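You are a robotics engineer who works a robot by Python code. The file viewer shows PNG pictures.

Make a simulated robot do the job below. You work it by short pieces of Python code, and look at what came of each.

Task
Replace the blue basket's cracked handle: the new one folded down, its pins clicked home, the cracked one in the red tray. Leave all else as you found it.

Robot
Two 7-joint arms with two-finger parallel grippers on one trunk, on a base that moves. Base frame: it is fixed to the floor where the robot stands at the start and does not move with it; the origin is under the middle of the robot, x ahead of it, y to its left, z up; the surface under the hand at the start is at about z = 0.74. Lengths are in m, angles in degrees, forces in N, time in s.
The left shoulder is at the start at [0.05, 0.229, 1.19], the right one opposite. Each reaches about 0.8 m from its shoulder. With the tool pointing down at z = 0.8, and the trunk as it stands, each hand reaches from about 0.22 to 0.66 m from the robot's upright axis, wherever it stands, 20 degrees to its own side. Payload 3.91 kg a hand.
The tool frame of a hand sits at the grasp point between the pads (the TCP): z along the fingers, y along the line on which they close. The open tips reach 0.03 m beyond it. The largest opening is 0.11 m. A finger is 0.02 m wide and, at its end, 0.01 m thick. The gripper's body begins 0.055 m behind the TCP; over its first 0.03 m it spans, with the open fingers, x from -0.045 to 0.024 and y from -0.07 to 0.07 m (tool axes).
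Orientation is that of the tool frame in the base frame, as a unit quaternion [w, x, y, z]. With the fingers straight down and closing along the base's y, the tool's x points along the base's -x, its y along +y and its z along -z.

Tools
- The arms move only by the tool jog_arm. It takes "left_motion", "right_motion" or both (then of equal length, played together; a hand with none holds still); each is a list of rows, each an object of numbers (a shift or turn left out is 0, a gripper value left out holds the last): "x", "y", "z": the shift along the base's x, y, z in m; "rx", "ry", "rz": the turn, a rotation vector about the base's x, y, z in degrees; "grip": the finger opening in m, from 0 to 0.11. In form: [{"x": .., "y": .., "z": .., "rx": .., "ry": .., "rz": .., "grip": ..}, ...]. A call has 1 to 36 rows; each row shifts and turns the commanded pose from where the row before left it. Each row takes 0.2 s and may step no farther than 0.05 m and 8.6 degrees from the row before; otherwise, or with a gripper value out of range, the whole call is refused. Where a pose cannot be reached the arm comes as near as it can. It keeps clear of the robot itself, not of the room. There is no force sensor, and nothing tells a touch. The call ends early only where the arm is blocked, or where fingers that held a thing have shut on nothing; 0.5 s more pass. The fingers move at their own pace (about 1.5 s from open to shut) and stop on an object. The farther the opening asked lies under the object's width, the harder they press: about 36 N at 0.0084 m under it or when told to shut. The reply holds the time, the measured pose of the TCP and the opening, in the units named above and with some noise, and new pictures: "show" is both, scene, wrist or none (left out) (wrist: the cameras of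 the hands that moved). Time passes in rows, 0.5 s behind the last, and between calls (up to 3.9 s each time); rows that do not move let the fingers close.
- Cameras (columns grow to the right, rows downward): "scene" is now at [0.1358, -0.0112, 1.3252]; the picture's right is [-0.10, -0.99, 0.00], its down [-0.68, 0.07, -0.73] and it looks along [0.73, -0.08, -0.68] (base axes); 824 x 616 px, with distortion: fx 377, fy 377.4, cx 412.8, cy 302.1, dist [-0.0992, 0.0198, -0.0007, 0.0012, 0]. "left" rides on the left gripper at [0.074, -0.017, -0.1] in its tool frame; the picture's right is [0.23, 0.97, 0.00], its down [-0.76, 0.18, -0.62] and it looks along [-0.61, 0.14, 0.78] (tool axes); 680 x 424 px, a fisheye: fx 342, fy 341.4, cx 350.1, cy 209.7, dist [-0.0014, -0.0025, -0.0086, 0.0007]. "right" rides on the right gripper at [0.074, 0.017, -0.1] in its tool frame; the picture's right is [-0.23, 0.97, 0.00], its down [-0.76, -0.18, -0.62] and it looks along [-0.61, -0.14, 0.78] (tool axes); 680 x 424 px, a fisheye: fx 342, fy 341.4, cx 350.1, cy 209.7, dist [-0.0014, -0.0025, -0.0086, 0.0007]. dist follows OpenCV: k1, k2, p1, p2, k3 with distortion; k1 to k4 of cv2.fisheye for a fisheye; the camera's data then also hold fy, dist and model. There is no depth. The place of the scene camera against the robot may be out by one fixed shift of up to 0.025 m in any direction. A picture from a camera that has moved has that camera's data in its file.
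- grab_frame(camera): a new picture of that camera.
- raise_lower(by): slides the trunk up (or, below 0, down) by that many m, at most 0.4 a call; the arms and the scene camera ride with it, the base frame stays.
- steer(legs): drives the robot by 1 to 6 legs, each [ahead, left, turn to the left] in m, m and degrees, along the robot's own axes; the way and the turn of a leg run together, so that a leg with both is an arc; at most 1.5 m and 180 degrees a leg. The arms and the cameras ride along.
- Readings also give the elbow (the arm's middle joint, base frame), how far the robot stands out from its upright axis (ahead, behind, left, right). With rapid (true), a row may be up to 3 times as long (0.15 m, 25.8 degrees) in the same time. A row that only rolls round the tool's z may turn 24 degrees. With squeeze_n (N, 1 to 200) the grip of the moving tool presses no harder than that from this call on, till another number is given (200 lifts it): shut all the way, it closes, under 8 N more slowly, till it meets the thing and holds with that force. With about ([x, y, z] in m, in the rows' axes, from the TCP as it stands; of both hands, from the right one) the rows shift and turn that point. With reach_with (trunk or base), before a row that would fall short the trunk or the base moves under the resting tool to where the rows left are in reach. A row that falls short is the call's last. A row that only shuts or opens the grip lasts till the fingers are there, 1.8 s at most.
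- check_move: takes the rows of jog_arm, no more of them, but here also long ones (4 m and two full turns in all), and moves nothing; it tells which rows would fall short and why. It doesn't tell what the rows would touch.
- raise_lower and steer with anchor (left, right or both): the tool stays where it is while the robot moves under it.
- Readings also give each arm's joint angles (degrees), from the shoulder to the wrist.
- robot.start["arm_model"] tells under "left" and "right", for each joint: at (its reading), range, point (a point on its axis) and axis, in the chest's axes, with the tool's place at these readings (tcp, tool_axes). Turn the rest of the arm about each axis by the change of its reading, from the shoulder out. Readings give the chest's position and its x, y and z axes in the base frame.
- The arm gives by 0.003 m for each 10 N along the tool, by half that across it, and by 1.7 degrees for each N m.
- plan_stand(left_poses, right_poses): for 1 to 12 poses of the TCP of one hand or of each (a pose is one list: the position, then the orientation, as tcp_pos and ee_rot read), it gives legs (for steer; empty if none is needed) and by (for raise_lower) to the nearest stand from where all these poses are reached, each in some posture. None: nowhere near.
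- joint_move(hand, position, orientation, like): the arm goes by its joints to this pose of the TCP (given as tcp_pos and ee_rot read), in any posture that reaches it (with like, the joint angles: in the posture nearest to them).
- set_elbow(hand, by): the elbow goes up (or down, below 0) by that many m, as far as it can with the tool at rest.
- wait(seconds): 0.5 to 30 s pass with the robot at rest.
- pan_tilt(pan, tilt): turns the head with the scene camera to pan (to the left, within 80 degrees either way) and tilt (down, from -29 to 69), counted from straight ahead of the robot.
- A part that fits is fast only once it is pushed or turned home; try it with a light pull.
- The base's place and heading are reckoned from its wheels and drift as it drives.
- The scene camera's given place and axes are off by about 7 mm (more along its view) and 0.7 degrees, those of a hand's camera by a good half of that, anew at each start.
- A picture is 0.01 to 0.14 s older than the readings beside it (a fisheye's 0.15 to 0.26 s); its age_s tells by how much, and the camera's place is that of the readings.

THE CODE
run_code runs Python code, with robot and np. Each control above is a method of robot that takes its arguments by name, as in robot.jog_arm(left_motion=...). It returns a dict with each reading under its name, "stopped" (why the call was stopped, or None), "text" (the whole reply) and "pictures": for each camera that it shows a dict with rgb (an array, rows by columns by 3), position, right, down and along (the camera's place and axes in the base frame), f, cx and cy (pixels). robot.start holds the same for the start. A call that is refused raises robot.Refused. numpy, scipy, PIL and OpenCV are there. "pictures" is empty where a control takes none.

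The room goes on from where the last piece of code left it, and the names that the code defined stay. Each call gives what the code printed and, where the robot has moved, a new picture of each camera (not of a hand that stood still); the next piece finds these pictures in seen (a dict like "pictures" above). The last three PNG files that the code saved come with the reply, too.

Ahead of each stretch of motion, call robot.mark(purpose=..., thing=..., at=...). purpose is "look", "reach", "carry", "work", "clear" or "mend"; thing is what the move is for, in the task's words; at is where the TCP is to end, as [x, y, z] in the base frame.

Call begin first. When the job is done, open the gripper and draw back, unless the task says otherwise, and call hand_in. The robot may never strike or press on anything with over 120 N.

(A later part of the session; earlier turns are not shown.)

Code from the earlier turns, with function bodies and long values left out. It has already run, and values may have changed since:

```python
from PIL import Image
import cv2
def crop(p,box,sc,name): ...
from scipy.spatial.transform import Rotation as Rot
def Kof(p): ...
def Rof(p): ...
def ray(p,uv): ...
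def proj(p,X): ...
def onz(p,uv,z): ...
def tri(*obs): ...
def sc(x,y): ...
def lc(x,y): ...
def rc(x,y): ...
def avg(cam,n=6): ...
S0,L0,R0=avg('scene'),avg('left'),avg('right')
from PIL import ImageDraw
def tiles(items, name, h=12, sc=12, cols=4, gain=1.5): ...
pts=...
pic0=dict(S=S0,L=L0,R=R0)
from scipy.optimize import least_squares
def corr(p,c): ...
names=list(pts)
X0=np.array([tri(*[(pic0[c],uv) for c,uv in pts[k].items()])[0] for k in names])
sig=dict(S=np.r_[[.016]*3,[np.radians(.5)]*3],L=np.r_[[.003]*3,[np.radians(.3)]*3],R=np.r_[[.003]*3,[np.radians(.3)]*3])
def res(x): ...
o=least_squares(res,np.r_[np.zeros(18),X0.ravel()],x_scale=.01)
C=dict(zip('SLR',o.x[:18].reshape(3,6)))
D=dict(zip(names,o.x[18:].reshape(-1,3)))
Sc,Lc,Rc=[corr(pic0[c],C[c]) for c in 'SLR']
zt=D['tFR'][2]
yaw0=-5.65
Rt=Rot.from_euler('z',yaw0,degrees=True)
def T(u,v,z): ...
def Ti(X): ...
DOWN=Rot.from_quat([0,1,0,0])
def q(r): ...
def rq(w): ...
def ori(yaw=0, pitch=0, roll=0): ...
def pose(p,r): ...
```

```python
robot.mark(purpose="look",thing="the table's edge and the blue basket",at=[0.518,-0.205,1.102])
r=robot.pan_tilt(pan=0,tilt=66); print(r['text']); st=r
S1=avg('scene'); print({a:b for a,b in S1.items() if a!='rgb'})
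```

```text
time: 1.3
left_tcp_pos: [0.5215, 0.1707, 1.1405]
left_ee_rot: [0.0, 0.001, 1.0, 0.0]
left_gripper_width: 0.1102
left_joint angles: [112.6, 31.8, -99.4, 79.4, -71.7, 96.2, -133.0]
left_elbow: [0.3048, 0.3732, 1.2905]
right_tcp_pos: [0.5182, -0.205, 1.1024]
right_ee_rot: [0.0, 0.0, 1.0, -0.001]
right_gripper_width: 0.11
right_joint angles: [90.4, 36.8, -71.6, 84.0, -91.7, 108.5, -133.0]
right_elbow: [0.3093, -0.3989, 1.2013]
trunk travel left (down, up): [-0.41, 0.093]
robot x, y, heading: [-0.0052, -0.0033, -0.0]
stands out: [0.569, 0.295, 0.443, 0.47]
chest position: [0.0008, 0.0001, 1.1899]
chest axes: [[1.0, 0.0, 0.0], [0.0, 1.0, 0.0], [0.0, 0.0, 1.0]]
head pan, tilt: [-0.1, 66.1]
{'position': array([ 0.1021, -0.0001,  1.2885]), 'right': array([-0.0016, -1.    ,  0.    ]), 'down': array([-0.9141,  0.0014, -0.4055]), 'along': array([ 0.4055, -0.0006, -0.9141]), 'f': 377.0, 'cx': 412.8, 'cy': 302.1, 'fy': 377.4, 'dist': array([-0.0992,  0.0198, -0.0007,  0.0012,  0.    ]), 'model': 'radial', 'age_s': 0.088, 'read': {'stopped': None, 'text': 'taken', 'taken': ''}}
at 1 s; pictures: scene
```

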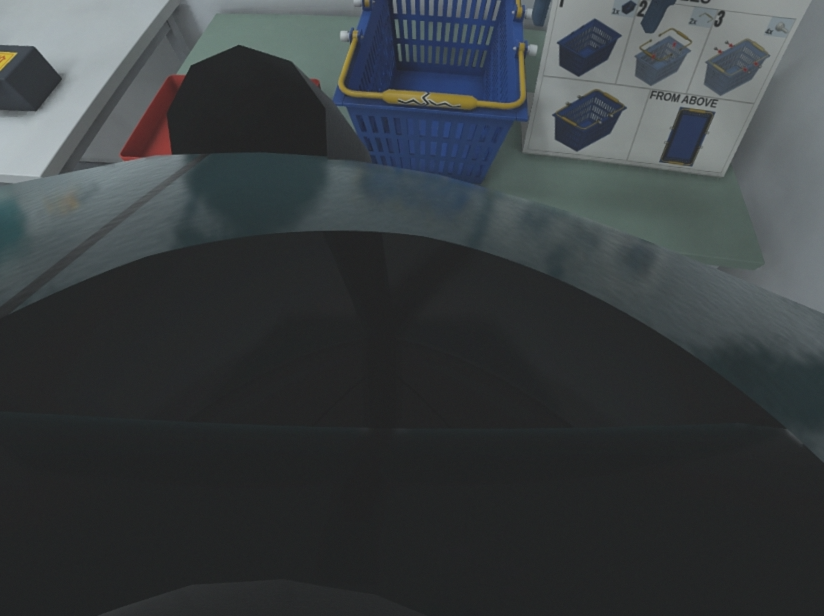

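```python
AM=robot.start['arm_model']
def rotm(a,t):
    a=np.asarray(a)/np.linalg.norm(a); K=np.array([[0,-a[2],a[1]],[a[2],0,-a[0]],[-a[1],a[0],0]]); return np.eye(3)+np.sin(t)*K+(1-np.cos(t))*K@K
def fk(h,qd):
    m=AM[h]; Rm=np.eye(3); t=np.zeros(3); ps=[]
    for i in range(7):
        p=np.array(m['point'][i]); ps.append(Rm@p+t)
        Ri=rotm(m['axis'][i],np.radians(qd[i]-m['at'][i])); t=t+Rm@(p-Ri@p); Rm=Rm@Ri
    return Rm@np.array(m['tcp'])+t, Rm@np.array(m['tool_axes']).T, np.array(ps)
def ik(h,p,Rm,q0,w=0.002):
    m=AM[h]; lo,hi=np.array(m['range']).T; q0=np.clip(q0,lo+1.1,hi-1.1)
    def f(qd):
        a,b,_=fk(h,qd); return np.r_[(a-p)*10,Rot.from_matrix(b@Rm.T).as_rotvec(),w*np.radians(qd-q0)]
    o=least_squares(f,q0,bounds=(lo+1,hi-1),max_nfev=60)
    return o.x,np.linalg.norm(o.fun[:3])/10,np.degrees(np.linalg.norm(o.fun[3:6]))
def chest(u,v,hd,z): # table frame stand -> chest pose in base frame
    return T(u,v,z),(Rt*Rot.from_euler('z',hd,degrees=True)).as_matrix()
def ikw(h,stand,p,r,q0=None):
    c,Rc_=chest(*stand); qd,e1,e2=ik(h,Rc_.T@(p-c),Rc_.T@r.as_matrix(),np.array(AM[h]['at'] if q0 is None else q0))
    _,_,ps=fk(h,qd); return qd,e1,e2,Ti(ps@Rc_.T+c)
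m=AM['right'];pp=np.array(m['point']);print(np.linalg.norm(pp[3]-pp[1]),np.linalg.norm(pp[5]-pp[3]))
for j4 in [2,10,20,30,40,60]:
    qq=np.array(m['at']);qq[3]=j4;ps=fk('right',qq)[2];print(j4,np.linalg.norm(ps[5]-ps[1]))
# overlay the arm axis on the first scene picture
im=Image.fromarray(S0['rgb']).resize((1648,1232),Image.LANCZOS);d=ImageDraw.Draw(im)
W=pp+np.array([0.0008,0.0001,1.1899])
for X,rad in [(W[3],.06),(W[4],.05),((W[4]+W[5])/2,.045),(W[5],.04),(W[6],.04),(np.array([0.5182,-0.205,1.1024]),.03)]:
    dd=X-Sc['position'];dd/=np.linalg.norm(dd);e1=np.cross(dd,[0,0,1]);e1/=np.linalg.norm(e1);e2=np.cross(dd,e1)
    a=np.linspace(0,2*np.pi,40);uv=proj(Sc,X+rad*(np.outer(np.cos(a),e1)+np.outer(np.sin(a),e2)))*2
    d.line([tuple(x) for x in uv],fill=(255,0,0))
im.crop((850,0,1648,650)).save('a.png')
```

```text
0.31063472117585306 0.30069042219532033
2 0.6106224616419885
10 0.6111791824620879
20 0.6076900033586038
30 0.5995771922870242
40 0.5869025445870324
60 0.5482879613899099
at 1 s; pictures: a.png
```

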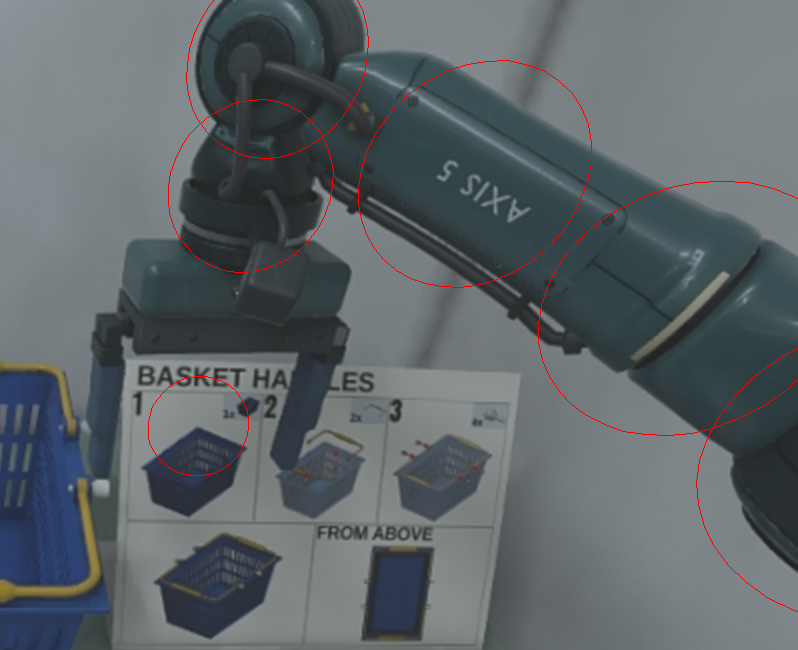

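```python
def legs_to(cur,u,v,hd):
    x,y,h=cur; t=T(u,v,0); dh=hd+yaw0-h
    d=Rot.from_euler('z',-(h+dh/2),degrees=True).apply([t[0]-x,t[1]-y,0])
    a=np.radians(dh)/2; k=1 if abs(a)<1e-6 else a/np.sin(a)
    return [float(d[0]*k),float(d[1]*k),float(dh)]
r=robot.pan_tilt(pan=0,tilt=43)
S2=avg('scene')
robot.mark(purpose="reach",thing="the blue basket",at=[0.75,-0.26,1.10])
lg=legs_to(r['robot x, y, heading'],0.25,0.017,0); print(lg)
st=robot.steer(legs=[lg]); print(st['text'])
S3,L3,R3=avg('scene'),avg('left'),avg('right')
```

```text
[0.25566865228224744, 0.008213548338538245, -5.65]
time: 4.7
left_tcp_pos: [0.7947, 0.1155, 1.1386]
left_ee_rot: [0.0, 0.046, 0.999, 0.0]
left_gripper_width: 0.1102
left_joint angles: [112.6, 31.8, -99.4, 79.4, -71.7, 96.2, -133.0]
left_elbow: [0.599, 0.3411, 1.293]
right_tcp_pos: [0.7554, -0.2581, 1.1017]
right_ee_rot: [0.0, 0.048, 0.999, 0.0]
right_gripper_width: 0.11
right_joint angles: [90.4, 36.8, -71.6, 84.0, -91.7, 108.5, -133.0]
right_elbow: [0.5294, -0.431, 1.1982]
trunk travel left (down, up): [-0.41, 0.093]
robot x, y, heading: [0.2595, -0.0061, -5.3]
stands out: [0.57, 0.295, 0.443, 0.47]
chest position: [0.2596, -0.0047, 1.1898]
chest axes: [[0.9954, -0.0957, -0.0004], [0.0957, 0.9954, 0.0], [0.0004, 0.0, 1.0]]
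head pan, tilt: [-0.1, 43.1]
at 5 s; pictures: scene, right, left
```

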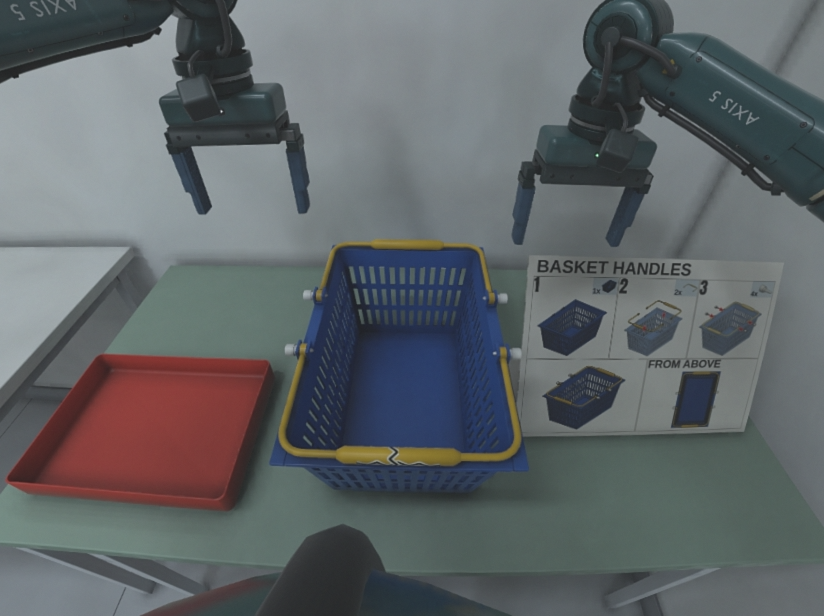

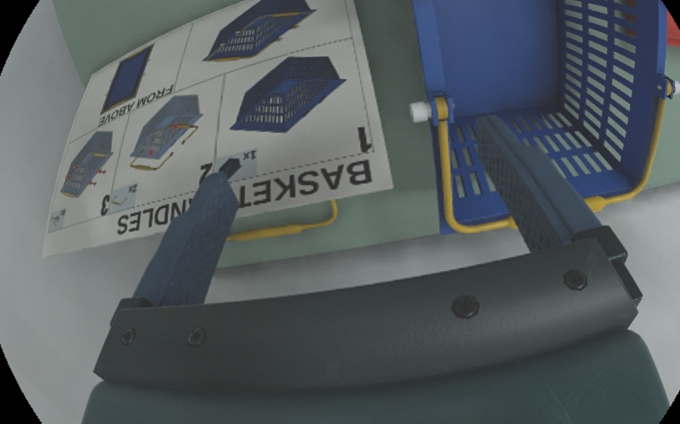

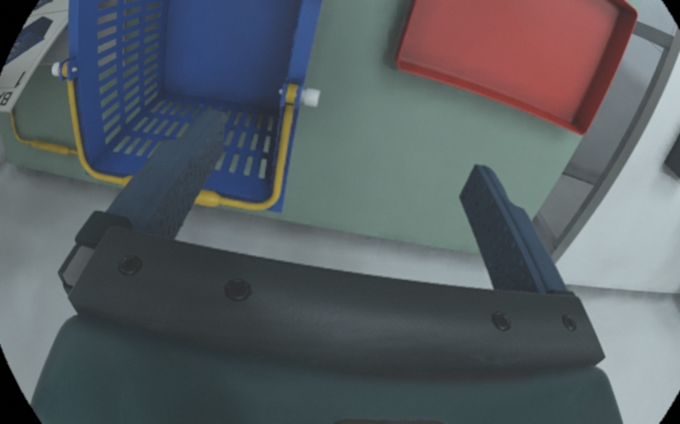

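```python
S3c,L3c,R3c=corr(S3,C['S']),corr(L3,C['L']),corr(R3,C['R'])
crop(R3,(200,170,400,270),6,'c.png')
for n,p,uv in [('R leg',R3c,(333,200)),('R corner',R3c,(333,219)),('R grip end',R3c,(305,227)),('R grip',R3c,(230,237)),('L leg',L3c,(13,112)),('L corner',L3c,(17,137)),('L grip end',L3c,(31,144)),('L grip end2',L3c,(72,151))]:
    print(n,Ti(onz(p,uv,.756)))
it=[]
for k in D:
    for nm,p in [('S3',S3c),('L3',L3c),('R3',R3c)]:
        uv=proj(p,D[k]); 
        if 3<uv[0]<p['rgb'].shape[1]-3 and 3<uv[1]<p['rgb'].shape[0]: it.append((p,uv,nm+' '+k))
for k,X in dict(fLt=T(.8123,.1366,.946),fLh=T(.8123,.1658,.946),fRh=T(.8123,-.1334,.946),shTR=T(.8375,-.586,1.009)).items():
    for nm,p in [('S3',S3c),('L3',L3c),('R3',R3c),('S0',Sc)]:
        uv=proj(p,X); 
        if 3<uv[0]<p['rgb'].shape[1]-3 and 3<uv[1]<p['rgb'].shape[0]: it.append((p,uv,nm+' '+k))
tiles(it[:16],'a.png',h=14,sc=10,gain=1.2);tiles(it[16:],'b.png',h=14,sc=10,gain=1.2)
```

```text
R leg [ 1.0232 -0.2666  0.756 ]
R corner [ 1.0624 -0.2771  0.756 ]
R grip end [ 1.069  -0.3297  0.756 ]
R grip [ 1.0617 -0.4773  0.756 ]
L leg [ 0.988  -0.5159  0.756 ]
L corner [ 1.0529 -0.5215  0.756 ]
L grip end [ 1.0659 -0.4667  0.756 ]
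L grip end2 [ 1.0659 -0.3221  0.756 ]
at 5 s; pictures: c.png, a.png, b.png
```

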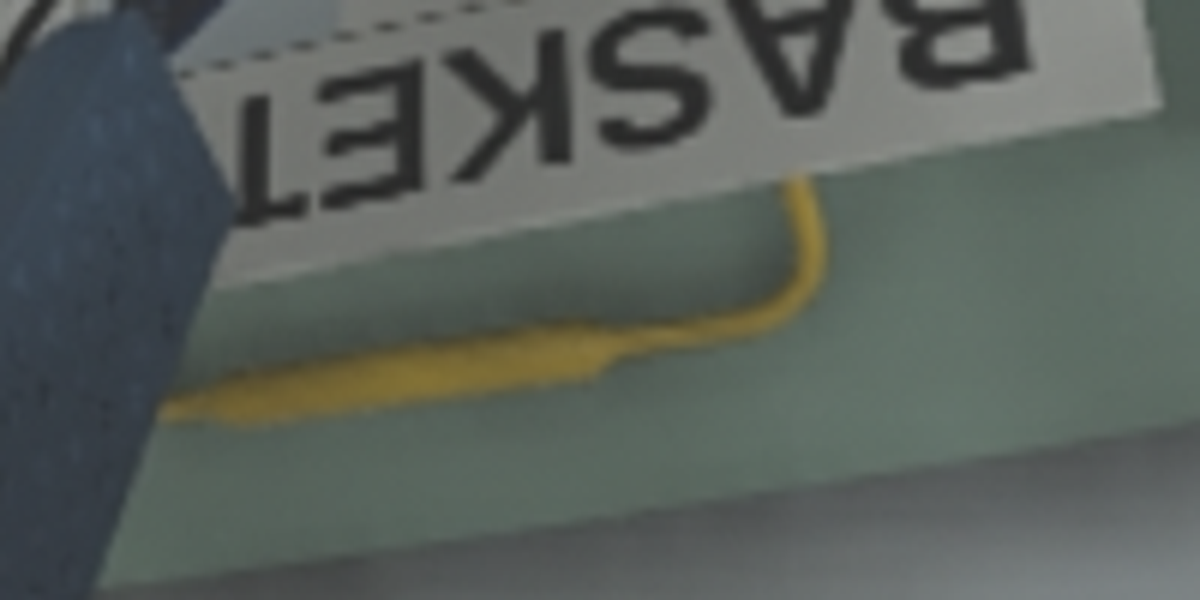

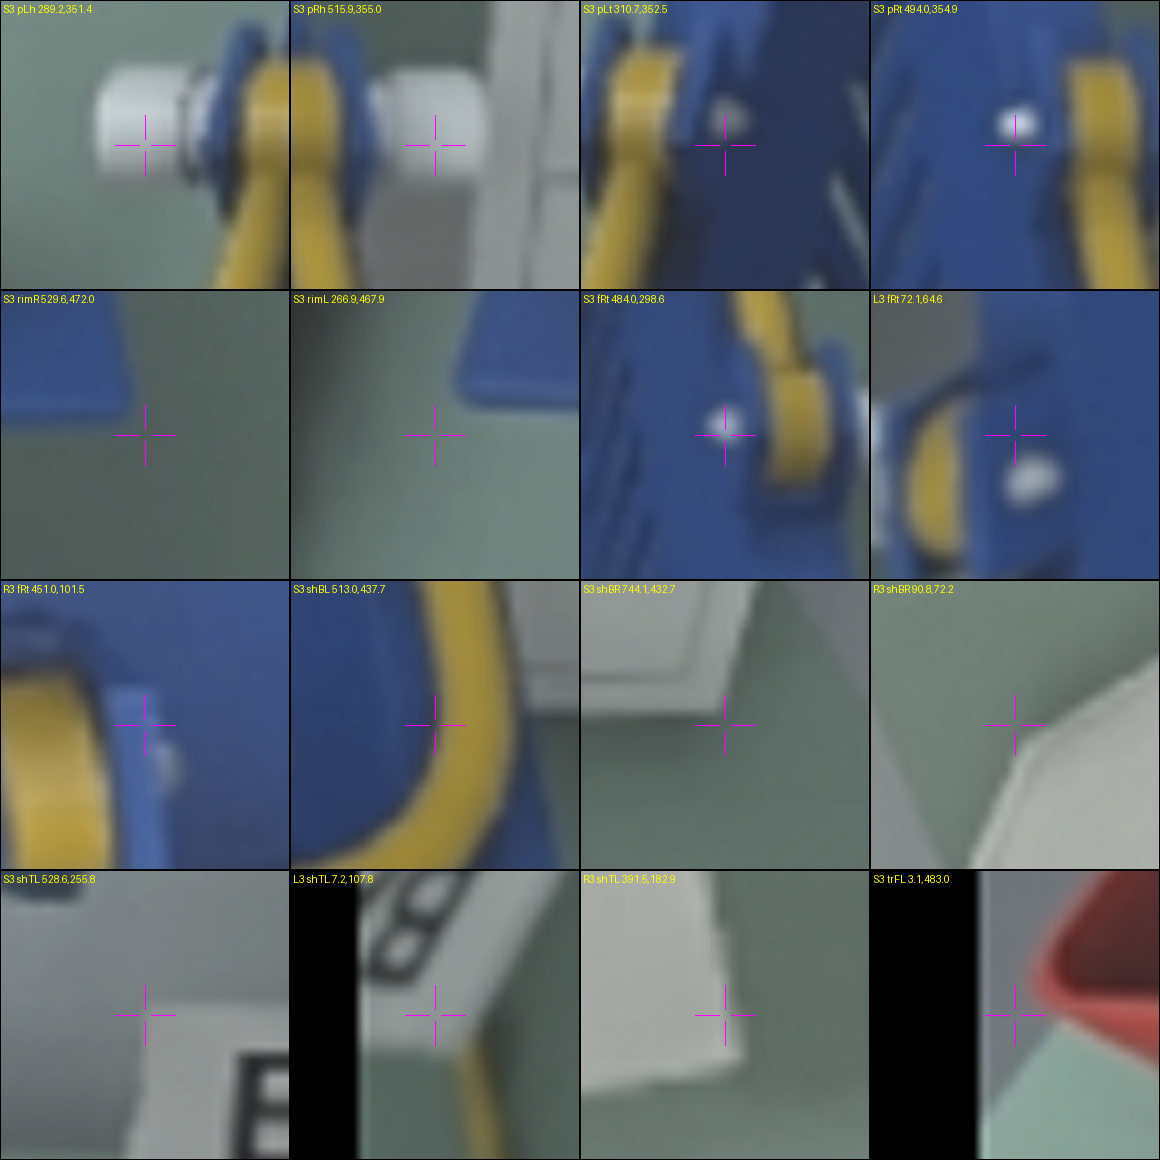

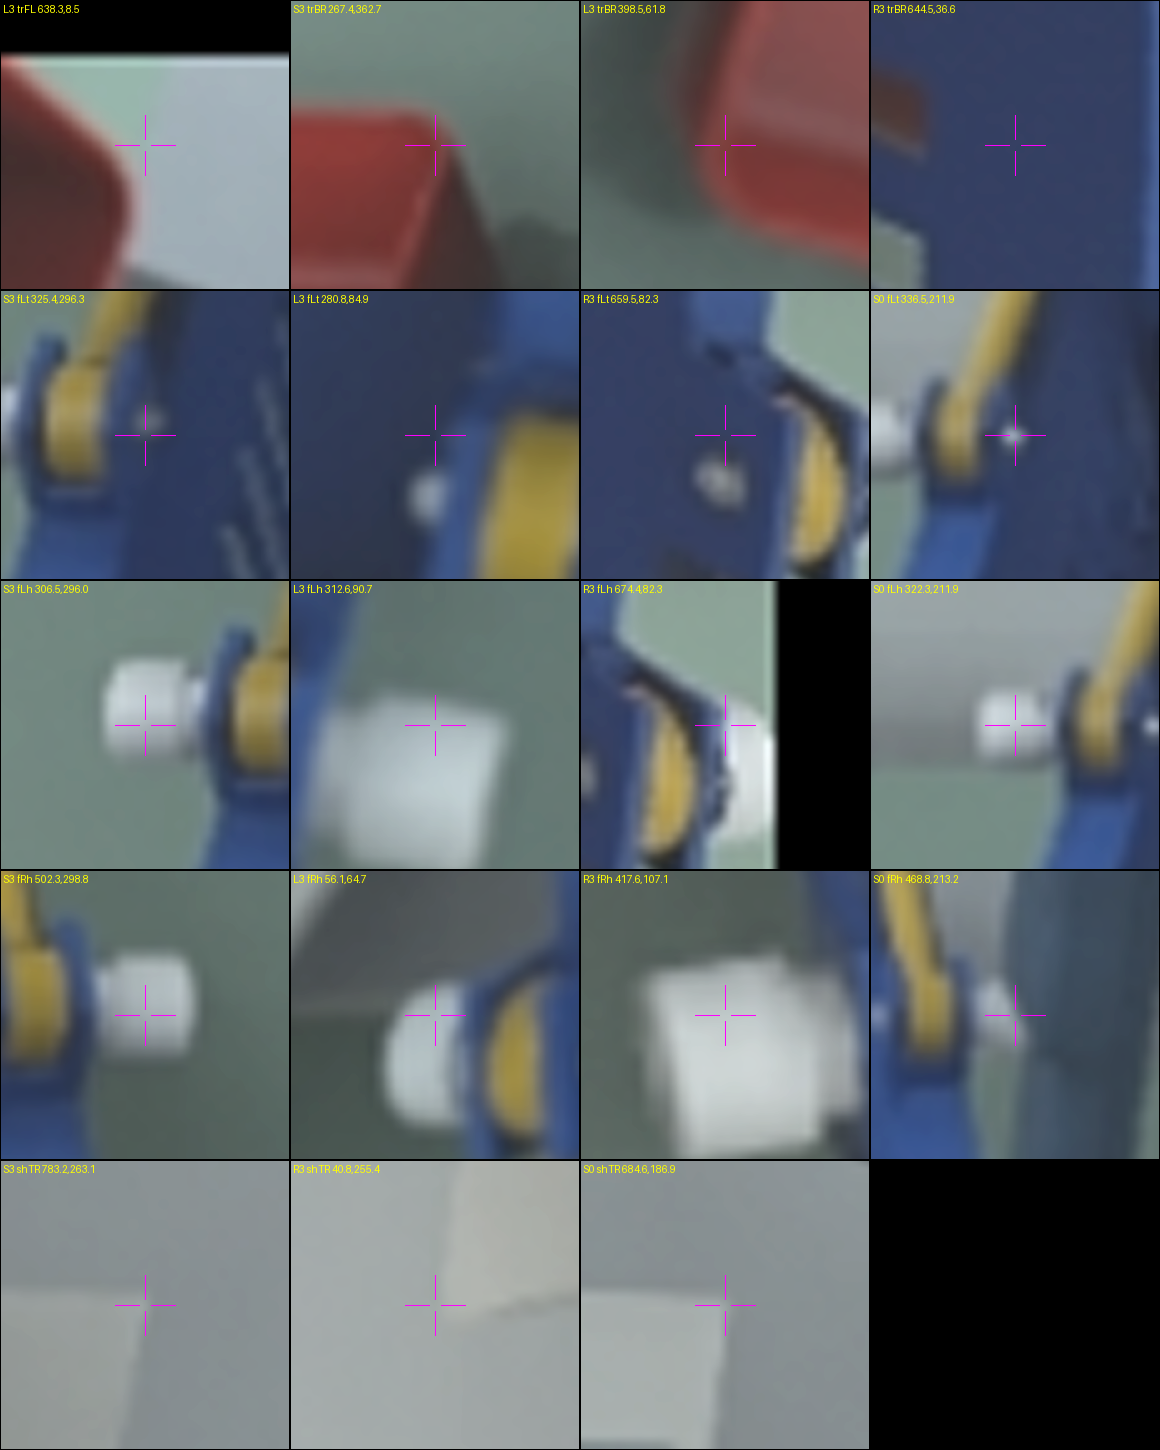

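```python
def tool(st,h): return np.array(st[h+'_tcp_pos']),rq(st[h+'_ee_rot'])
def overlay(p,lines,box,sc,name,gain=1.5,pts=()):
    W,H=int((box[2]-box[0])*sc),int((box[3]-box[1])*sc)
    M=np.array([[1/sc,0,box[0]],[0,1/sc,box[1]]])
    t=cv2.warpAffine(p['rgb'],M,(W,H),flags=cv2.INTER_CUBIC|cv2.WARP_INVERSE_MAP)
    im=Image.fromarray(np.clip(t*float(gain),0,255).astype(np.uint8));d=ImageDraw.Draw(im)
    for l in lines:
        uv=(proj(p,l)-box[:2])*sc; d.line([tuple(x) for x in uv],fill=(255,0,0))
    for X in pts:
        uv=(proj(p,X)-box[:2])*sc; d.ellipse([uv[0]-3,uv[1]-3,uv[0]+3,uv[1]+3],outline=(255,0,0))
    if name: im.save(name)
    return im
def fingers(st,h):
    p,r=tool(st,h);w=st[h+'_gripper_width']/2;ls=[]
    for s in(-1,1):
        ls.append(p+r.apply([[.01,s*w,-.03],[.01,s*w,.03],[-.01,s*w,.03],[-.01,s*w,-.03]]))
        ls.append(p+r.apply([[.01,s*w,.03],[.01,s*(w+.01),.03],[-.01,s*(w+.01),.03],[-.01,s*w,.03]]))
    return ls
def side(ims,name):
    o=Image.new('RGB',(sum(i.width for i in ims),max(i.height for i in ims)));x=0
    for i in ims:o.paste(i,(x,0));x+=i.width
    o.save(name)
side([overlay(R3,fingers(st,'right'),(170,150,260,260),7,None,1.8),overlay(R3,fingers(st,'right'),(455,95,545,205),7,None,1.8)],'a.png')
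side([overlay(L3,fingers(st,'left'),(160,90,250,200),7,None,1.8),overlay(L3,fingers(st,'left'),(440,145,530,255),7,None,1.8)],'b.png')
side([overlay(S3c,fingers(st,'left'),(160,120,320,230),4,None,1.5),overlay(S3c,fingers(st,'right'),(500,150,660,260),4,None,1.5)],'c.png')
for h,p in [('left',L3),('right',R3)]:
    a,r=tool(st,h); print(r.inv().apply(p['position']-a), r.inv().apply(p['along']))
```

```text
[ 0.0718 -0.0169 -0.1023] [-0.6064  0.1405  0.7826]
[ 0.0725  0.0177 -0.1018] [-0.6061 -0.1421  0.7826]
at 5 s; pictures: a.png, b.png, c.png
```

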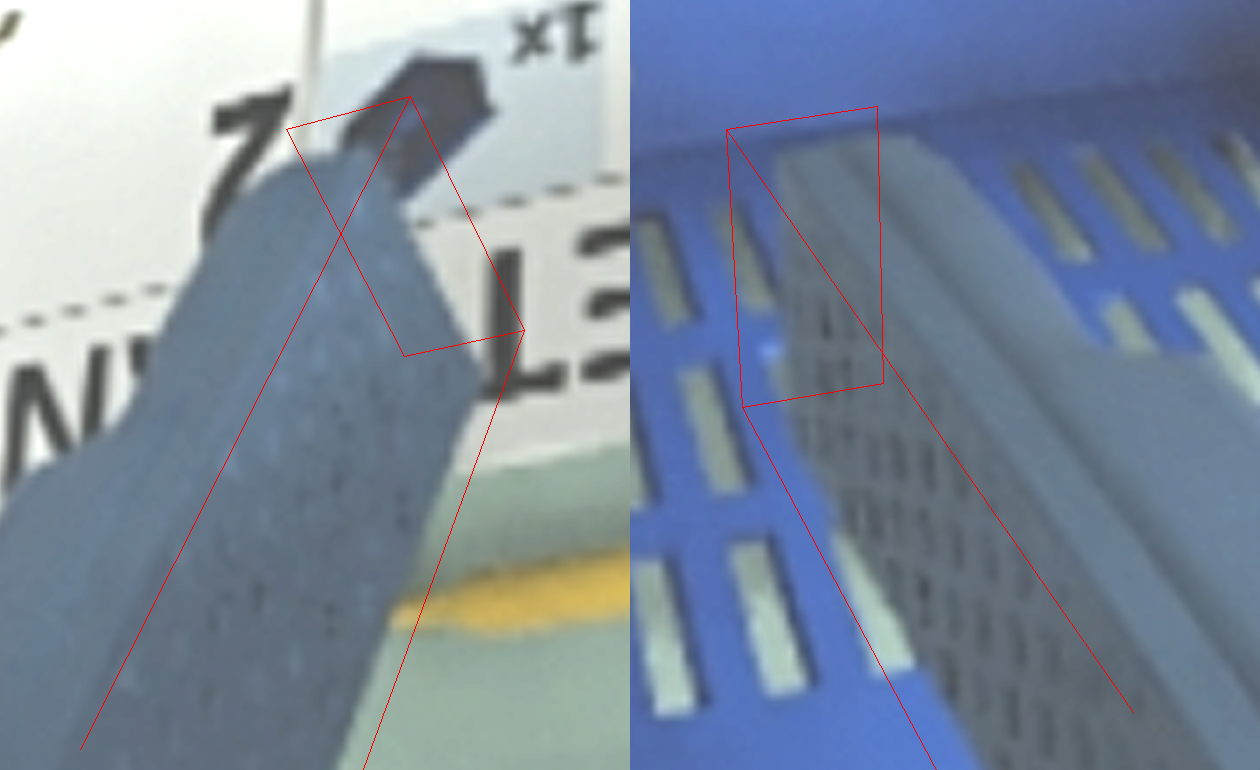

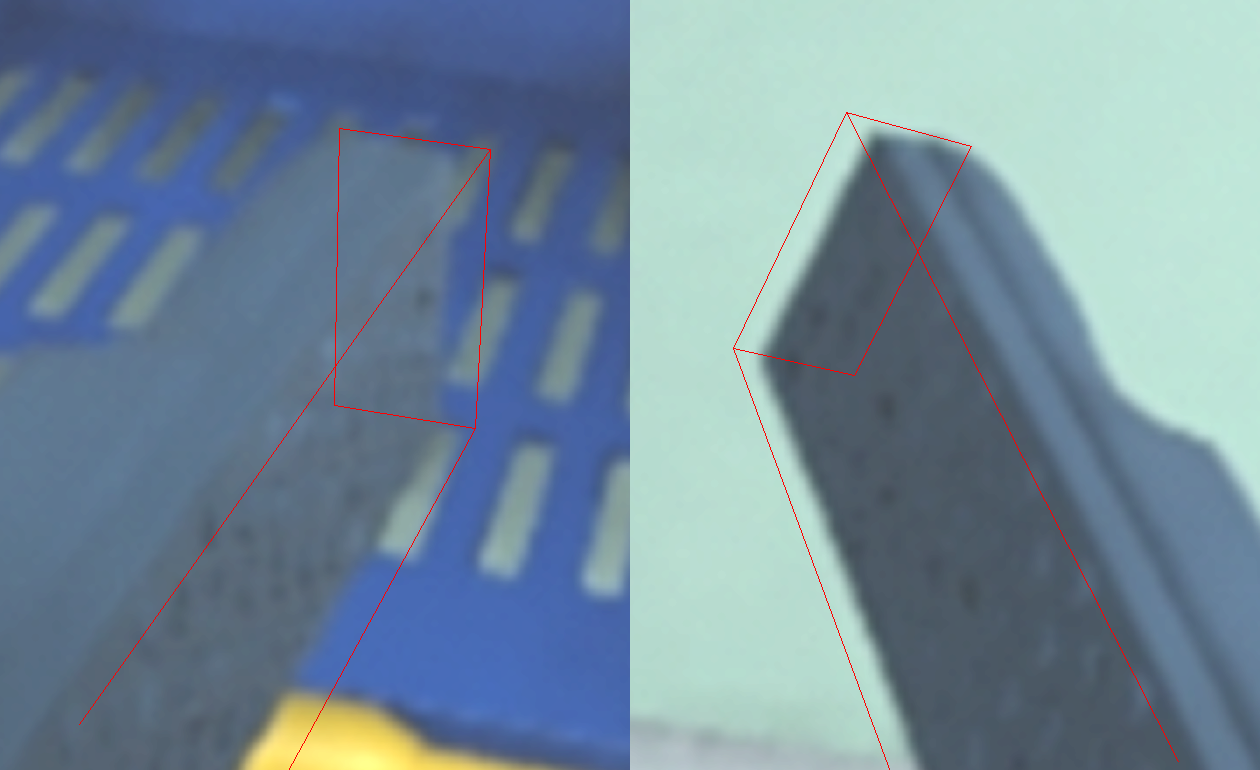

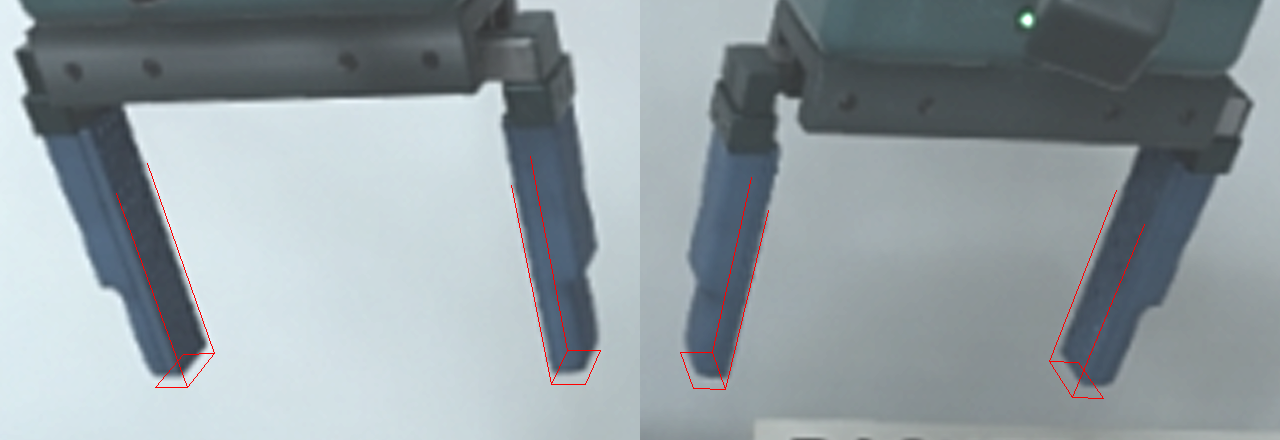

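```python
for a,b in [(S2,S3),(L0,L3),(R0,R3)]:
    Rr=Rot.from_matrix(Rof(b)@Rof(a).T); print(np.degrees(Rr.as_rotvec()),a['position'],b['position'],b['position']-Rr.apply(a['position']), b['position']-Rot.from_euler('z',-5.4,degrees=True).apply(a['position']))
print(np.linalg.norm(L0['position']-R0['position']),np.linalg.norm(L3['position']-R3['position']))
for i in range(3):
    p=robot.grab_frame(camera='left')['pictures']['left'];print(p['position'],p['along'],p['age_s'])
print(seen['left']['position'],st['pictures']['scene']['position'],seen['scene']['position'])
print(robot.check_move(left_motion=[{'x':0.0}]))
```

```text
[-0.0022  0.0177 -5.4956] [ 0.1364 -0.0002  1.3251] [ 0.3959 -0.0175  1.325 ] [ 0.2597 -0.0043 -0.0001] [ 0.2601 -0.0045 -0.0001]
[ 0.0991  0.1117 -5.5877] [0.4467 0.1529 1.2421] [0.7217 0.1053 1.2409] [ 0.2599 -0.0011 -0.0005] [ 0.2626 -0.0049 -0.0012]
[-0.0241  0.0774 -5.5641] [ 0.4438 -0.1885  1.203 ] [ 0.6849 -0.2335  1.2035] [ 0.2598 -0.0033  0.001 ] [ 0.2608 -0.0041  0.0005]
0.3436439727392291 0.3428387959376826
[0.7217 0.1053 1.2409] [ 0.6167  0.0842 -0.7826] 0.171
[0.7217 0.1053 1.2409] [ 0.6167  0.0842 -0.7826] 0.171
[0.7217 0.1053 1.2409] [ 0.6167  0.0842 -0.7826] 0.171
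[0.7217 0.1053 1.2409] [ 0.3959 -0.0175  1.325 ] [ 0.3959 -0.0175  1.325 ]
{'stopped': None, 'text': 'every row is in reach', 'every row is in reach': '', 'pictures': {}}
at 5 s; pictures: scene
```

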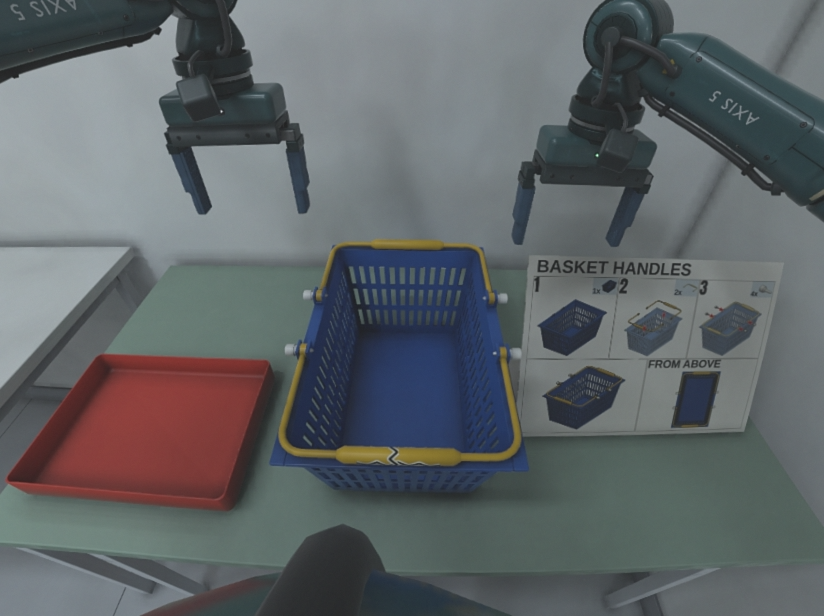

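```python
def fkw(st,h):
    p,Rm,_=fk(h,st[h+'_joint angles']); A=np.array(st['chest axes']).T; U,_,Vt=np.linalg.svd(A);A=U@Vt
    return np.array(st['chest position'])+A@p, Rot.from_matrix(A@Rm)
MOUNT={}
for h,p in [('left',L0),('right',R0)]:
    sg=-1 if h=='left' else 1
    MOUNT[h]=(np.array([.074,.017*sg,-.1]),Rot.from_matrix(np.array([[-.2287*sg,.9735,0],[-.761,-.179*sg,-.6236],[-.607,-.1425*sg,.7818]]).T))
V={}
def addview(name,cam,pic,st,stand,tp=None):
    if cam=='scene': car=(np.array(pic['position']),Rot.from_matrix(Rof(pic)))
    else: car=tp if tp is not None else fkw(st,cam)
    V[name]=dict(cam=cam,pic=pic,car=car,stand=stand,st=st,hd=Rot.from_matrix(np.array(st['chest axes']).T))
s0=robot.start; st3=st
addview('S0','scene',S0,s0,0);addview('L0','left',L0,s0,0);addview('R0','right',R0,s0,0)
addview('S3','scene',S3,st,1);addview('L3','left',L3,st,1);addview('R3','right',R3,st,1)
OBS={k:{c+'0':uv for c,uv in v.items()} for k,v in pts.items()}
def ob(k,v,uv): OBS.setdefault(k,{})[v]=tuple(uv)
def tl(c,px,py): return (c[0]+((px%290)-145)/10,c[1]+((py%290)-145)/10)
ob('pLh','S3',tl((289.2,351.4),146,122));ob('pRh','S3',tl((515.9,355),436,122));ob('pLt','S3',tl((310.7,352.5),728,118));ob('pRt','S3',tl((494,354.9),1017,124))
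ob('rimR','S3',tl((529.6,472),137,408));ob('rimL','S3',tl((266.9,467.9),450,388));ob('fRt','S3',tl((484,298.6),725,426));ob('fRt','L3',tl((72.1,64.6),1032,480));ob('fRt','R3',tl((451,101.5),165,768))
ob('shBR','S3',tl((744.1,432.7),720,711));ob('shBR','R3',tl((90.8,72.2),1020,745));ob('shTL','S3',tl((528.6,255.8),146,1001));ob('shTL','L3',tl((7.2,107.8),462,1055));ob('shTL','R3',tl((391.5,182.9),746,1063))
ob('trBR','S3',tl((267.4,362.7),438,118));ob('trBR','L3',tl((398.5,61.8),712,200))
ob('fLt','S3',tl((325.4,296.3),148,421));ob('fLt','L3',tl((280.8,84.9),429,497));ob('fLt','R3',tl((659.5,82.3),720,482));ob('fLt','S0',tl((336.5,211.9),1013,437))
ob('fLh','S3',tl((306.5,296),148,708));ob('fLh','L3',tl((312.6,90.7),422,790));ob('fLh','S0',tl((322.3,211.9),1011,725))
ob('fRh','S3',tl((502.3,298.8),151,1005));ob('fRh','R3',tl((417.6,107.1),734,1059))
ob('shTR','S3',tl((783.2,263.1),152,1295));ob('shTR','R3',tl((40.8,255.4),441,1328));ob('shTR','S0',tl((684.6,186.9),730,1297))
# pad corners: (view, hand, x sign, y sign, pixel)
FO=[('R3','right',1,-1,(170+372/7,150+148/7)),('R3','right',-1,-1,(170+486/7,150+374/7)),('R3','right',1,1,(455+(777-630)/7,95+150/7)),('R3','right',-1,1,(455+(785-630)/7,95+417/7)),
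('L3','left',1,-1,(160+455/7,90+152/7)),('L3','left',-1,-1,(160+443/7,90+420/7)),('L3','left',1,1,(440+(873-630)/7,145+131/7)),('L3','left',-1,1,(440+(759-630)/7,145+362/7)),
('S3','left',-1,1,(160+207/4,120+346/4)),('S3','left',1,1,(160+181/4,120+377/4)),('S3','left',1,-1,(160+554/4,120+374/4)),
('S3','right',1,1,(500+(722-640)/4,150+378/4)),('S3','right',-1,-1,(500+(1061-640)/4,150+353/4)),('S3','right',1,-1,(500+(1084-640)/4,150+386/4))]
CAL=dict(scene=np.zeros(6),left=np.zeros(6),right=np.zeros(6),shift=np.zeros(3),fin=np.array([.0095,.0,.027]),stand={},noise={})
def campose(v,cal,name=None):
    p,r=v['car']; c=cal[v['cam']]
    if v['cam']=='scene': p=p+v['hd'].apply(cal['shift'])
    else:
        n=cal['noise'].get(name)
        if n is not None: p=p+n[:3]; r=Rot.from_rotvec(n[3:])*r
        p=p+r.apply(MOUNT[v['cam']][0]); r=r*MOUNT[v['cam']][1]
    p=p+r.apply(c[:3]); r=r*Rot.from_rotvec(c[3:]); return p,r
def mk(pic,p,r):
    q_=dict(pic);q_['position']=p;q_['right'],q_['down'],q_['along']=r.as_matrix().T;return q_
def view(name,cal=None,raw=False):
    cal=cal or CAL; v=V[name]; p,r=campose(v,cal,None if raw else name); s=cal['stand'].get(v['stand'])
    if s is not None and not raw:
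        Rz=Rot.from_euler('z',s[2]); p=Rz.apply(p-[.7,0,0])+[.7+s[0],s[1],0]; r=Rz*r
    return mk(v['pic'],p,r)
SAMEZ=[('pLh','pRh'),('pLt','pRt'),('pLt','pLh'),('fRt','pRt'),('fLt','fRt'),('fLh','fLt'),('fRh','fRt'),('rimL','rimR'),('tFR','tFL'),('shBL','shBR'),('shTL','shTR'),('trFL','trBR')]
def BA(ref):
    global CAL,D
    nm=[k for k in OBS if len(OBS[k])>=2]
    used=sorted({v for k in nm for v in OBS[k]}|{f[0] for f in FO})
    sts=sorted({V[v]['stand'] for v in used}-{ref}); wv=[v for v in used if V[v]['cam']!='scene']
    X0=np.array([tri(*[(view(v),uv) for v,uv in OBS[k].items()])[0] for k in nm])
    def un(x):
        cal=dict(scene=x[:6],left=x[6:12],right=x[12:18],shift=x[18:21],fin=x[21:24]);i=24
        cal['stand']={s:x[i+3*j:i+3*j+3] for j,s in enumerate(sts)};i+=3*len(sts)
        cal['noise']={s:x[i+6*j:i+6*j+6] for j,s in enumerate(wv)};i+=6*len(wv)
        return cal,dict(zip(nm,x[i:].reshape(-1,3)))
    def f(x,lab=None):
        cal,Dd=un(x);r=[]
        for v in used:
            ks=[k for k in nm if v in OBS[k]]
            if not ks: continue
            e=np.atleast_2d(proj(view(v,cal),[Dd[k] for k in ks]))-np.array([OBS[k][v] for k in ks]);r.append(e.ravel()/.6)
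            if lab is not None: lab+=[(v,k,np.round(a,1)) for k,a in zip(ks,e) if np.abs(a).max()>1.0]
        for v,h,sx,sy,uv in FO:
            p,rr=V[v]['car'] if V[v]['cam']==h else V[v].get('tools',{}).get(h) or fkw(V[v]['st'],h)
            X=p+rr.apply([sx*cal['fin'][0],sy*(V[v]['st'][h+'_gripper_width']/2+cal['fin'][1]),cal['fin'][2]])
            e=proj(view(v,cal,True),X)-uv;r.append(e/.7)
            if lab is not None and np.abs(e).max()>1: lab.append((v,h,sx,sy,np.round(e,1)))
        r+=[cal['scene']/np.r_[.005,.005,.008,[np.radians(.5)]*3],cal['left']/sig['L'],cal['right']/sig['L'],cal['shift']/.012,(cal['fin']-[.01,0,.028])/[.0005,.001,.002]]
        for s in cal['stand'].values(): r.append(s/[.01,.01,np.radians(.7)])
        for s in cal['noise'].values(): r.append(s/np.r_[[.0004]*3,[np.radians(.08)]*3])
        r.append([(Dd[a][2]-Dd[b][2])/.0004 for a,b in SAMEZ if a in Dd and b in Dd])
        return np.concatenate(r)
    x0=np.r_[CAL['scene'],CAL['left'],CAL['right'],CAL['shift'],CAL['fin'],np.zeros(3*len(sts)+6*len(wv)),X0.ravel()]
    o=least_squares(f,x0,x_scale=.01,loss='soft_l1',f_scale=2,max_nfev=25);lab=[];f(o.x,lab);CAL,D=un(o.x)
    cov=np.linalg.inv(o.jac.T@o.jac);sd=un(np.sqrt(np.diag(cov)))
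    print('cost',o.cost,len(o.fun)-len(o.x),lab)
    for k in ['scene','left','right']:print(k,CAL[k][:3],np.degrees(CAL[k][3:]))
    print('shift',CAL['shift'],'fin',CAL['fin'],sd[0]['fin'],CAL['stand'])
    for k in D:print(k,Ti(D[k]),sd[1][k])
BA(1)
```

```text
cost 22.32900850750125 106 [('R3', 'right', -1, 1, array([0.4, 1.4]))]
scene [ 0.0045  0.0013 -0.0048] [ 0.2552  0.0107 -0.7019]
left [-0.0007  0.0031  0.0006] [-0.093   0.0779  0.0201]
right [0.0005 0.001  0.0025] [0.2727 0.1633 0.1611]
shift [-0.0022 -0.0135  0.0018] fin [0.0095 0.0013 0.0281] [0.0001 0.0003 0.0015] {0: array([ 0.0018, -0.0009, -0.002 ])}
pLh [0.7098 0.1675 0.944 ] [0.0013 0.0008 0.0018]
pRh [ 0.7084 -0.1336  0.944 ] [0.0012 0.0007 0.0018]
pLt [0.709  0.1379 0.9439] [0.0012 0.0007 0.0018]
pRt [ 0.7085 -0.1043  0.9439] [0.001  0.0007 0.0017]
rimR [ 0.5563 -0.1222  0.9336] [0.0008 0.0008 0.0018]
rimL [0.5573 0.1578 0.9335] [0.001  0.0009 0.0018]
fRt [ 0.8184 -0.1049  0.9438] [0.001  0.0006 0.0017]
shBL [ 0.6919 -0.1656  0.7476] [0.0021 0.0011 0.003 ]
shBR [ 0.6899 -0.5856  0.7476] [0.0016 0.003  0.003 ]
shTL [ 0.8439 -0.1662  1.0069] [0.001  0.0006 0.0018]
tFR [ 0.4922 -0.6172  0.7444] [0.002  0.0033 0.0033]
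tFL [0.4974 0.6532 0.7444] [0.0025 0.0033 0.0033]
trFL [0.5675 0.6063 0.7943] [0.0021 0.0026 0.0026]
trBR [0.8066 0.2644 0.7943] [0.0017 0.001  0.0026]
fLt [0.8196 0.1376 0.9438] [0.001  0.0006 0.0017]
fLh [0.8197 0.1671 0.9439] [0.0011 0.0006 0.0018]
fRh [ 0.8182 -0.1341  0.9438] [0.001  0.0006 0.0018]
shTR [ 0.8418 -0.5871  1.0069] [0.0015 0.0025 0.0018]
at 5 s; pictures: none, as the robot has not moved
```

```python
def to6(p,r):
    e=(Rt.inv()*r*DOWN.inv()).as_euler('zyx',degrees=True)
    return np.r_[Ti(p),e[0],-e[1],e[2]]
def from6(s): return T(*s[:3]),ori(*s[3:6])
CMD={h:np.r_[to6(*fkw(st,h)),.11] for h in('left','right')}
print(CMD,'wall',Ti(onz(view('S0'),(70,355),0)),Ti(onz(view('S0'),(574,416),0)),Ti(onz(view('S0'),(632,612),0)))
from math import comb
def bez(cp,t):
    n=len(cp)-1;t=np.asarray(t)[:,None];return sum(comb(n,i)*t**i*(1-t)**(n-i)*np.asarray(c,float) for i,c in enumerate(cp))
def curve(h,cps,step,ang):
    c=bez([CMD[h]]+list(cps),np.linspace(0,1,300));d=np.diff(c,axis=0)
    s=np.r_[0,np.cumsum(np.maximum(np.maximum(np.linalg.norm(d[:,:3],axis=1)/step,np.linalg.norm(d[:,3:6],axis=1)/ang),np.abs(d[:,6])/.015)+1e-9)]
    return c,s
def mkrows(left=None,right=None,step=.035,ang=7.5,nmin=1):
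    cs={h:curve(h,c if np.ndim(c)==2 else [c],step,ang) for h,c in(('left',left),('right',right)) if c is not None}
    m=max(s[-1] for c,s in cs.values());n=max(nmin,int(np.ceil(m+(1 if m>1.5 else 0))))
    w=np.ones(n)
    if n>2:w[0]=w[-1]=.5
    f=np.r_[0,np.cumsum(w)/w.sum()];out={};ends={}
    for h,(c,s) in cs.items():
        P_=np.stack([np.interp(f*s[-1],s,c[:,j]) for j in range(7)],1);rows=[]
        for a,b in zip(P_[:-1],P_[1:]):
            pa,ra=from6(a);pb,rb=from6(b);rv=np.degrees((rb*ra.inv()).as_rotvec())
            row=dict(zip(['x','y','z','rx','ry','rz'],map(float,np.r_[pb-pa,rv])))
            if abs(b[6]-a[6])>1e-9: row['grip']=float(np.clip(b[6],0,.11))
            rows.append(row)
        out[h+'_motion']=rows;ends[h]=P_
    return out,ends
def report(hs=('left','right')):
    print('t',st['time'],'stopped',st['stopped'],'chest',Ti(st['chest position']))
    for h in hs: print(h,'cmd',CMD[h],'\n   meas',to6(*tool(st,h)),'fk',to6(*fkw(st,h)),'\n   w',st[h+'_gripper_width'],st[h+'_joint angles'],'elbow',Ti(st[h+'_elbow']))
def go(left=None,right=None,step=.035,ang=7.5,nmin=1,dry=False,**kw):
    global st
    rows,ends=mkrows(left,right,step,ang,nmin)
    c=robot.check_move(**rows)['text']
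    if dry or 'every row is in reach' not in c:
        print('CHECK:',c,{h:len(e)-1 for h,e in ends.items()}); 
        if not dry: raise RuntimeError('not moved')
        return ends
    st=robot.jog_arm(**rows,**kw)
    for h in ends: CMD[h]=ends[h][-1].copy()
    report(list(ends))
    if st['stopped']: print(st['text']); raise RuntimeError('stopped')
def grip(left=None,right=None,**kw):
    global st
    a={h+'_motion':[{'grip':float(g)}] for h,g in(('left',left),('right',right)) if g is not None}
    st=robot.jog_arm(**a,**kw)
    for h,g in(('left',left),('right',right)):
        if g is not None: CMD[h][6]=g
    report([k[:-7] for k in a])
def rel(h,du=0,dv=0,dz=0,yaw=0,pit=0,rol=0,g=None):
    c=CMD[h]+np.r_[du,dv,dz,yaw,pit,rol,0]
    if g is not None:c[6]=g
    return c
def mark(purpose,thing,s): robot.mark(purpose=purpose,thing=thing,at=[round(float(a),4) for a in T(*s[:3])])
by=-0.25
mark('reach',"the cracked handle's right pin",[.7084,-.137,.967])
go(left=[.738,.147,1.0,by,0,0,.05],right=[.7084,-.137,1.01,by-90,0,0,.04])
S4,L4,R4=avg('scene'),avg('left'),avg('right')
addview('S4','scene',S4,st,1);addview('L4','left',L4,st,1);addview('R4','right',R4,st,1)
```

```text
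{'left': array([ 0.7792,  0.1931,  1.1405,  0.1442, -0.0216, -0.0174,  0.11  ]), 'right': array([ 0.7779, -0.1826,  1.1027,  0.1243,  0.037 ,  0.0339,  0.11  ])} wall [1.1788 1.6202 0.    ] [ 0.9039 -0.6738  0.    ] [ 0.2518 -0.6621  0.    ]
t 8.1 stopped None chest [0.259  0.0209 1.1897]
left cmd [ 0.738  0.147  1.    -0.25   0.     0.     0.05 ] 
   meas [ 0.7394  0.1481  0.9978 -0.0805  0.0056 -0.1144] fk [ 0.7389  0.1472  0.998  -0.1653 -0.043  -0.0025] 
   w 0.0499 [101.2, 31.5, -105.4, 94.7, -81.1, 79.9, -119.2] elbow [0.5803 0.3975 1.2392]
right cmd [  0.7084  -0.137    1.01   -90.25     0.       0.       0.04  ] 
   meas [  0.7112  -0.1369   1.0078 -90.3502  -0.1694   0.1544] fk [  0.7088  -0.1376   1.0085 -90.4282  -0.1372  -0.0702] 
   w 0.0401 [83.7, 40.7, -80.4, 104.3, -93.2, 96.6, -26.4] elbow [ 0.5551 -0.3957  1.1668]
at 8 s; pictures: scene, right, left
```

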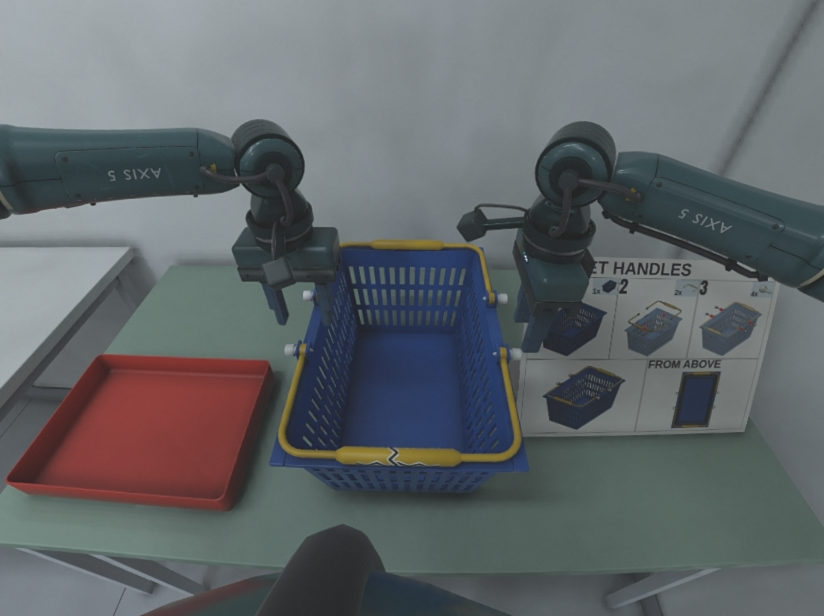

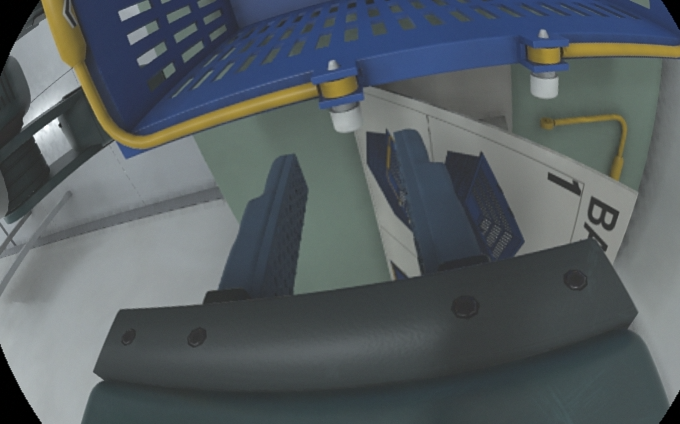

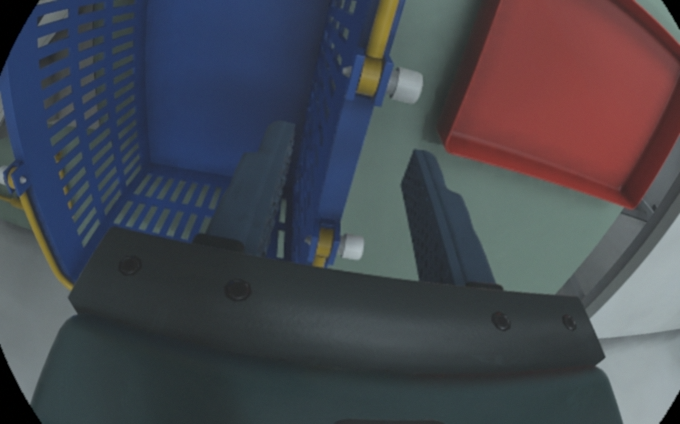

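```python
pp_=[D[k] for k in ['pLh','pLt','fLh','fLt','pRh','pRt','fRh','fRt','shTL','rimR','shBL','trBR']]
side([overlay(view('R4'),[],(300,45,380,145),8,None,1.4,pp_),overlay(view('R4'),[],(505,15,585,115),8,None,1.4,pp_)],'a.png')
side([overlay(view('L4'),[],(330,35,440,125),8,None,1.4,pp_),overlay(view('L4'),[],(295,205,375,285),8,None,1.4,pp_)],'b.png')
overlay(view('R4'),fingers(st,'right'),(0,0,680,300),2.2,'c.png',1.4,pp_)
```

```text
at 8 s; pictures: a.png, b.png, c.png
```

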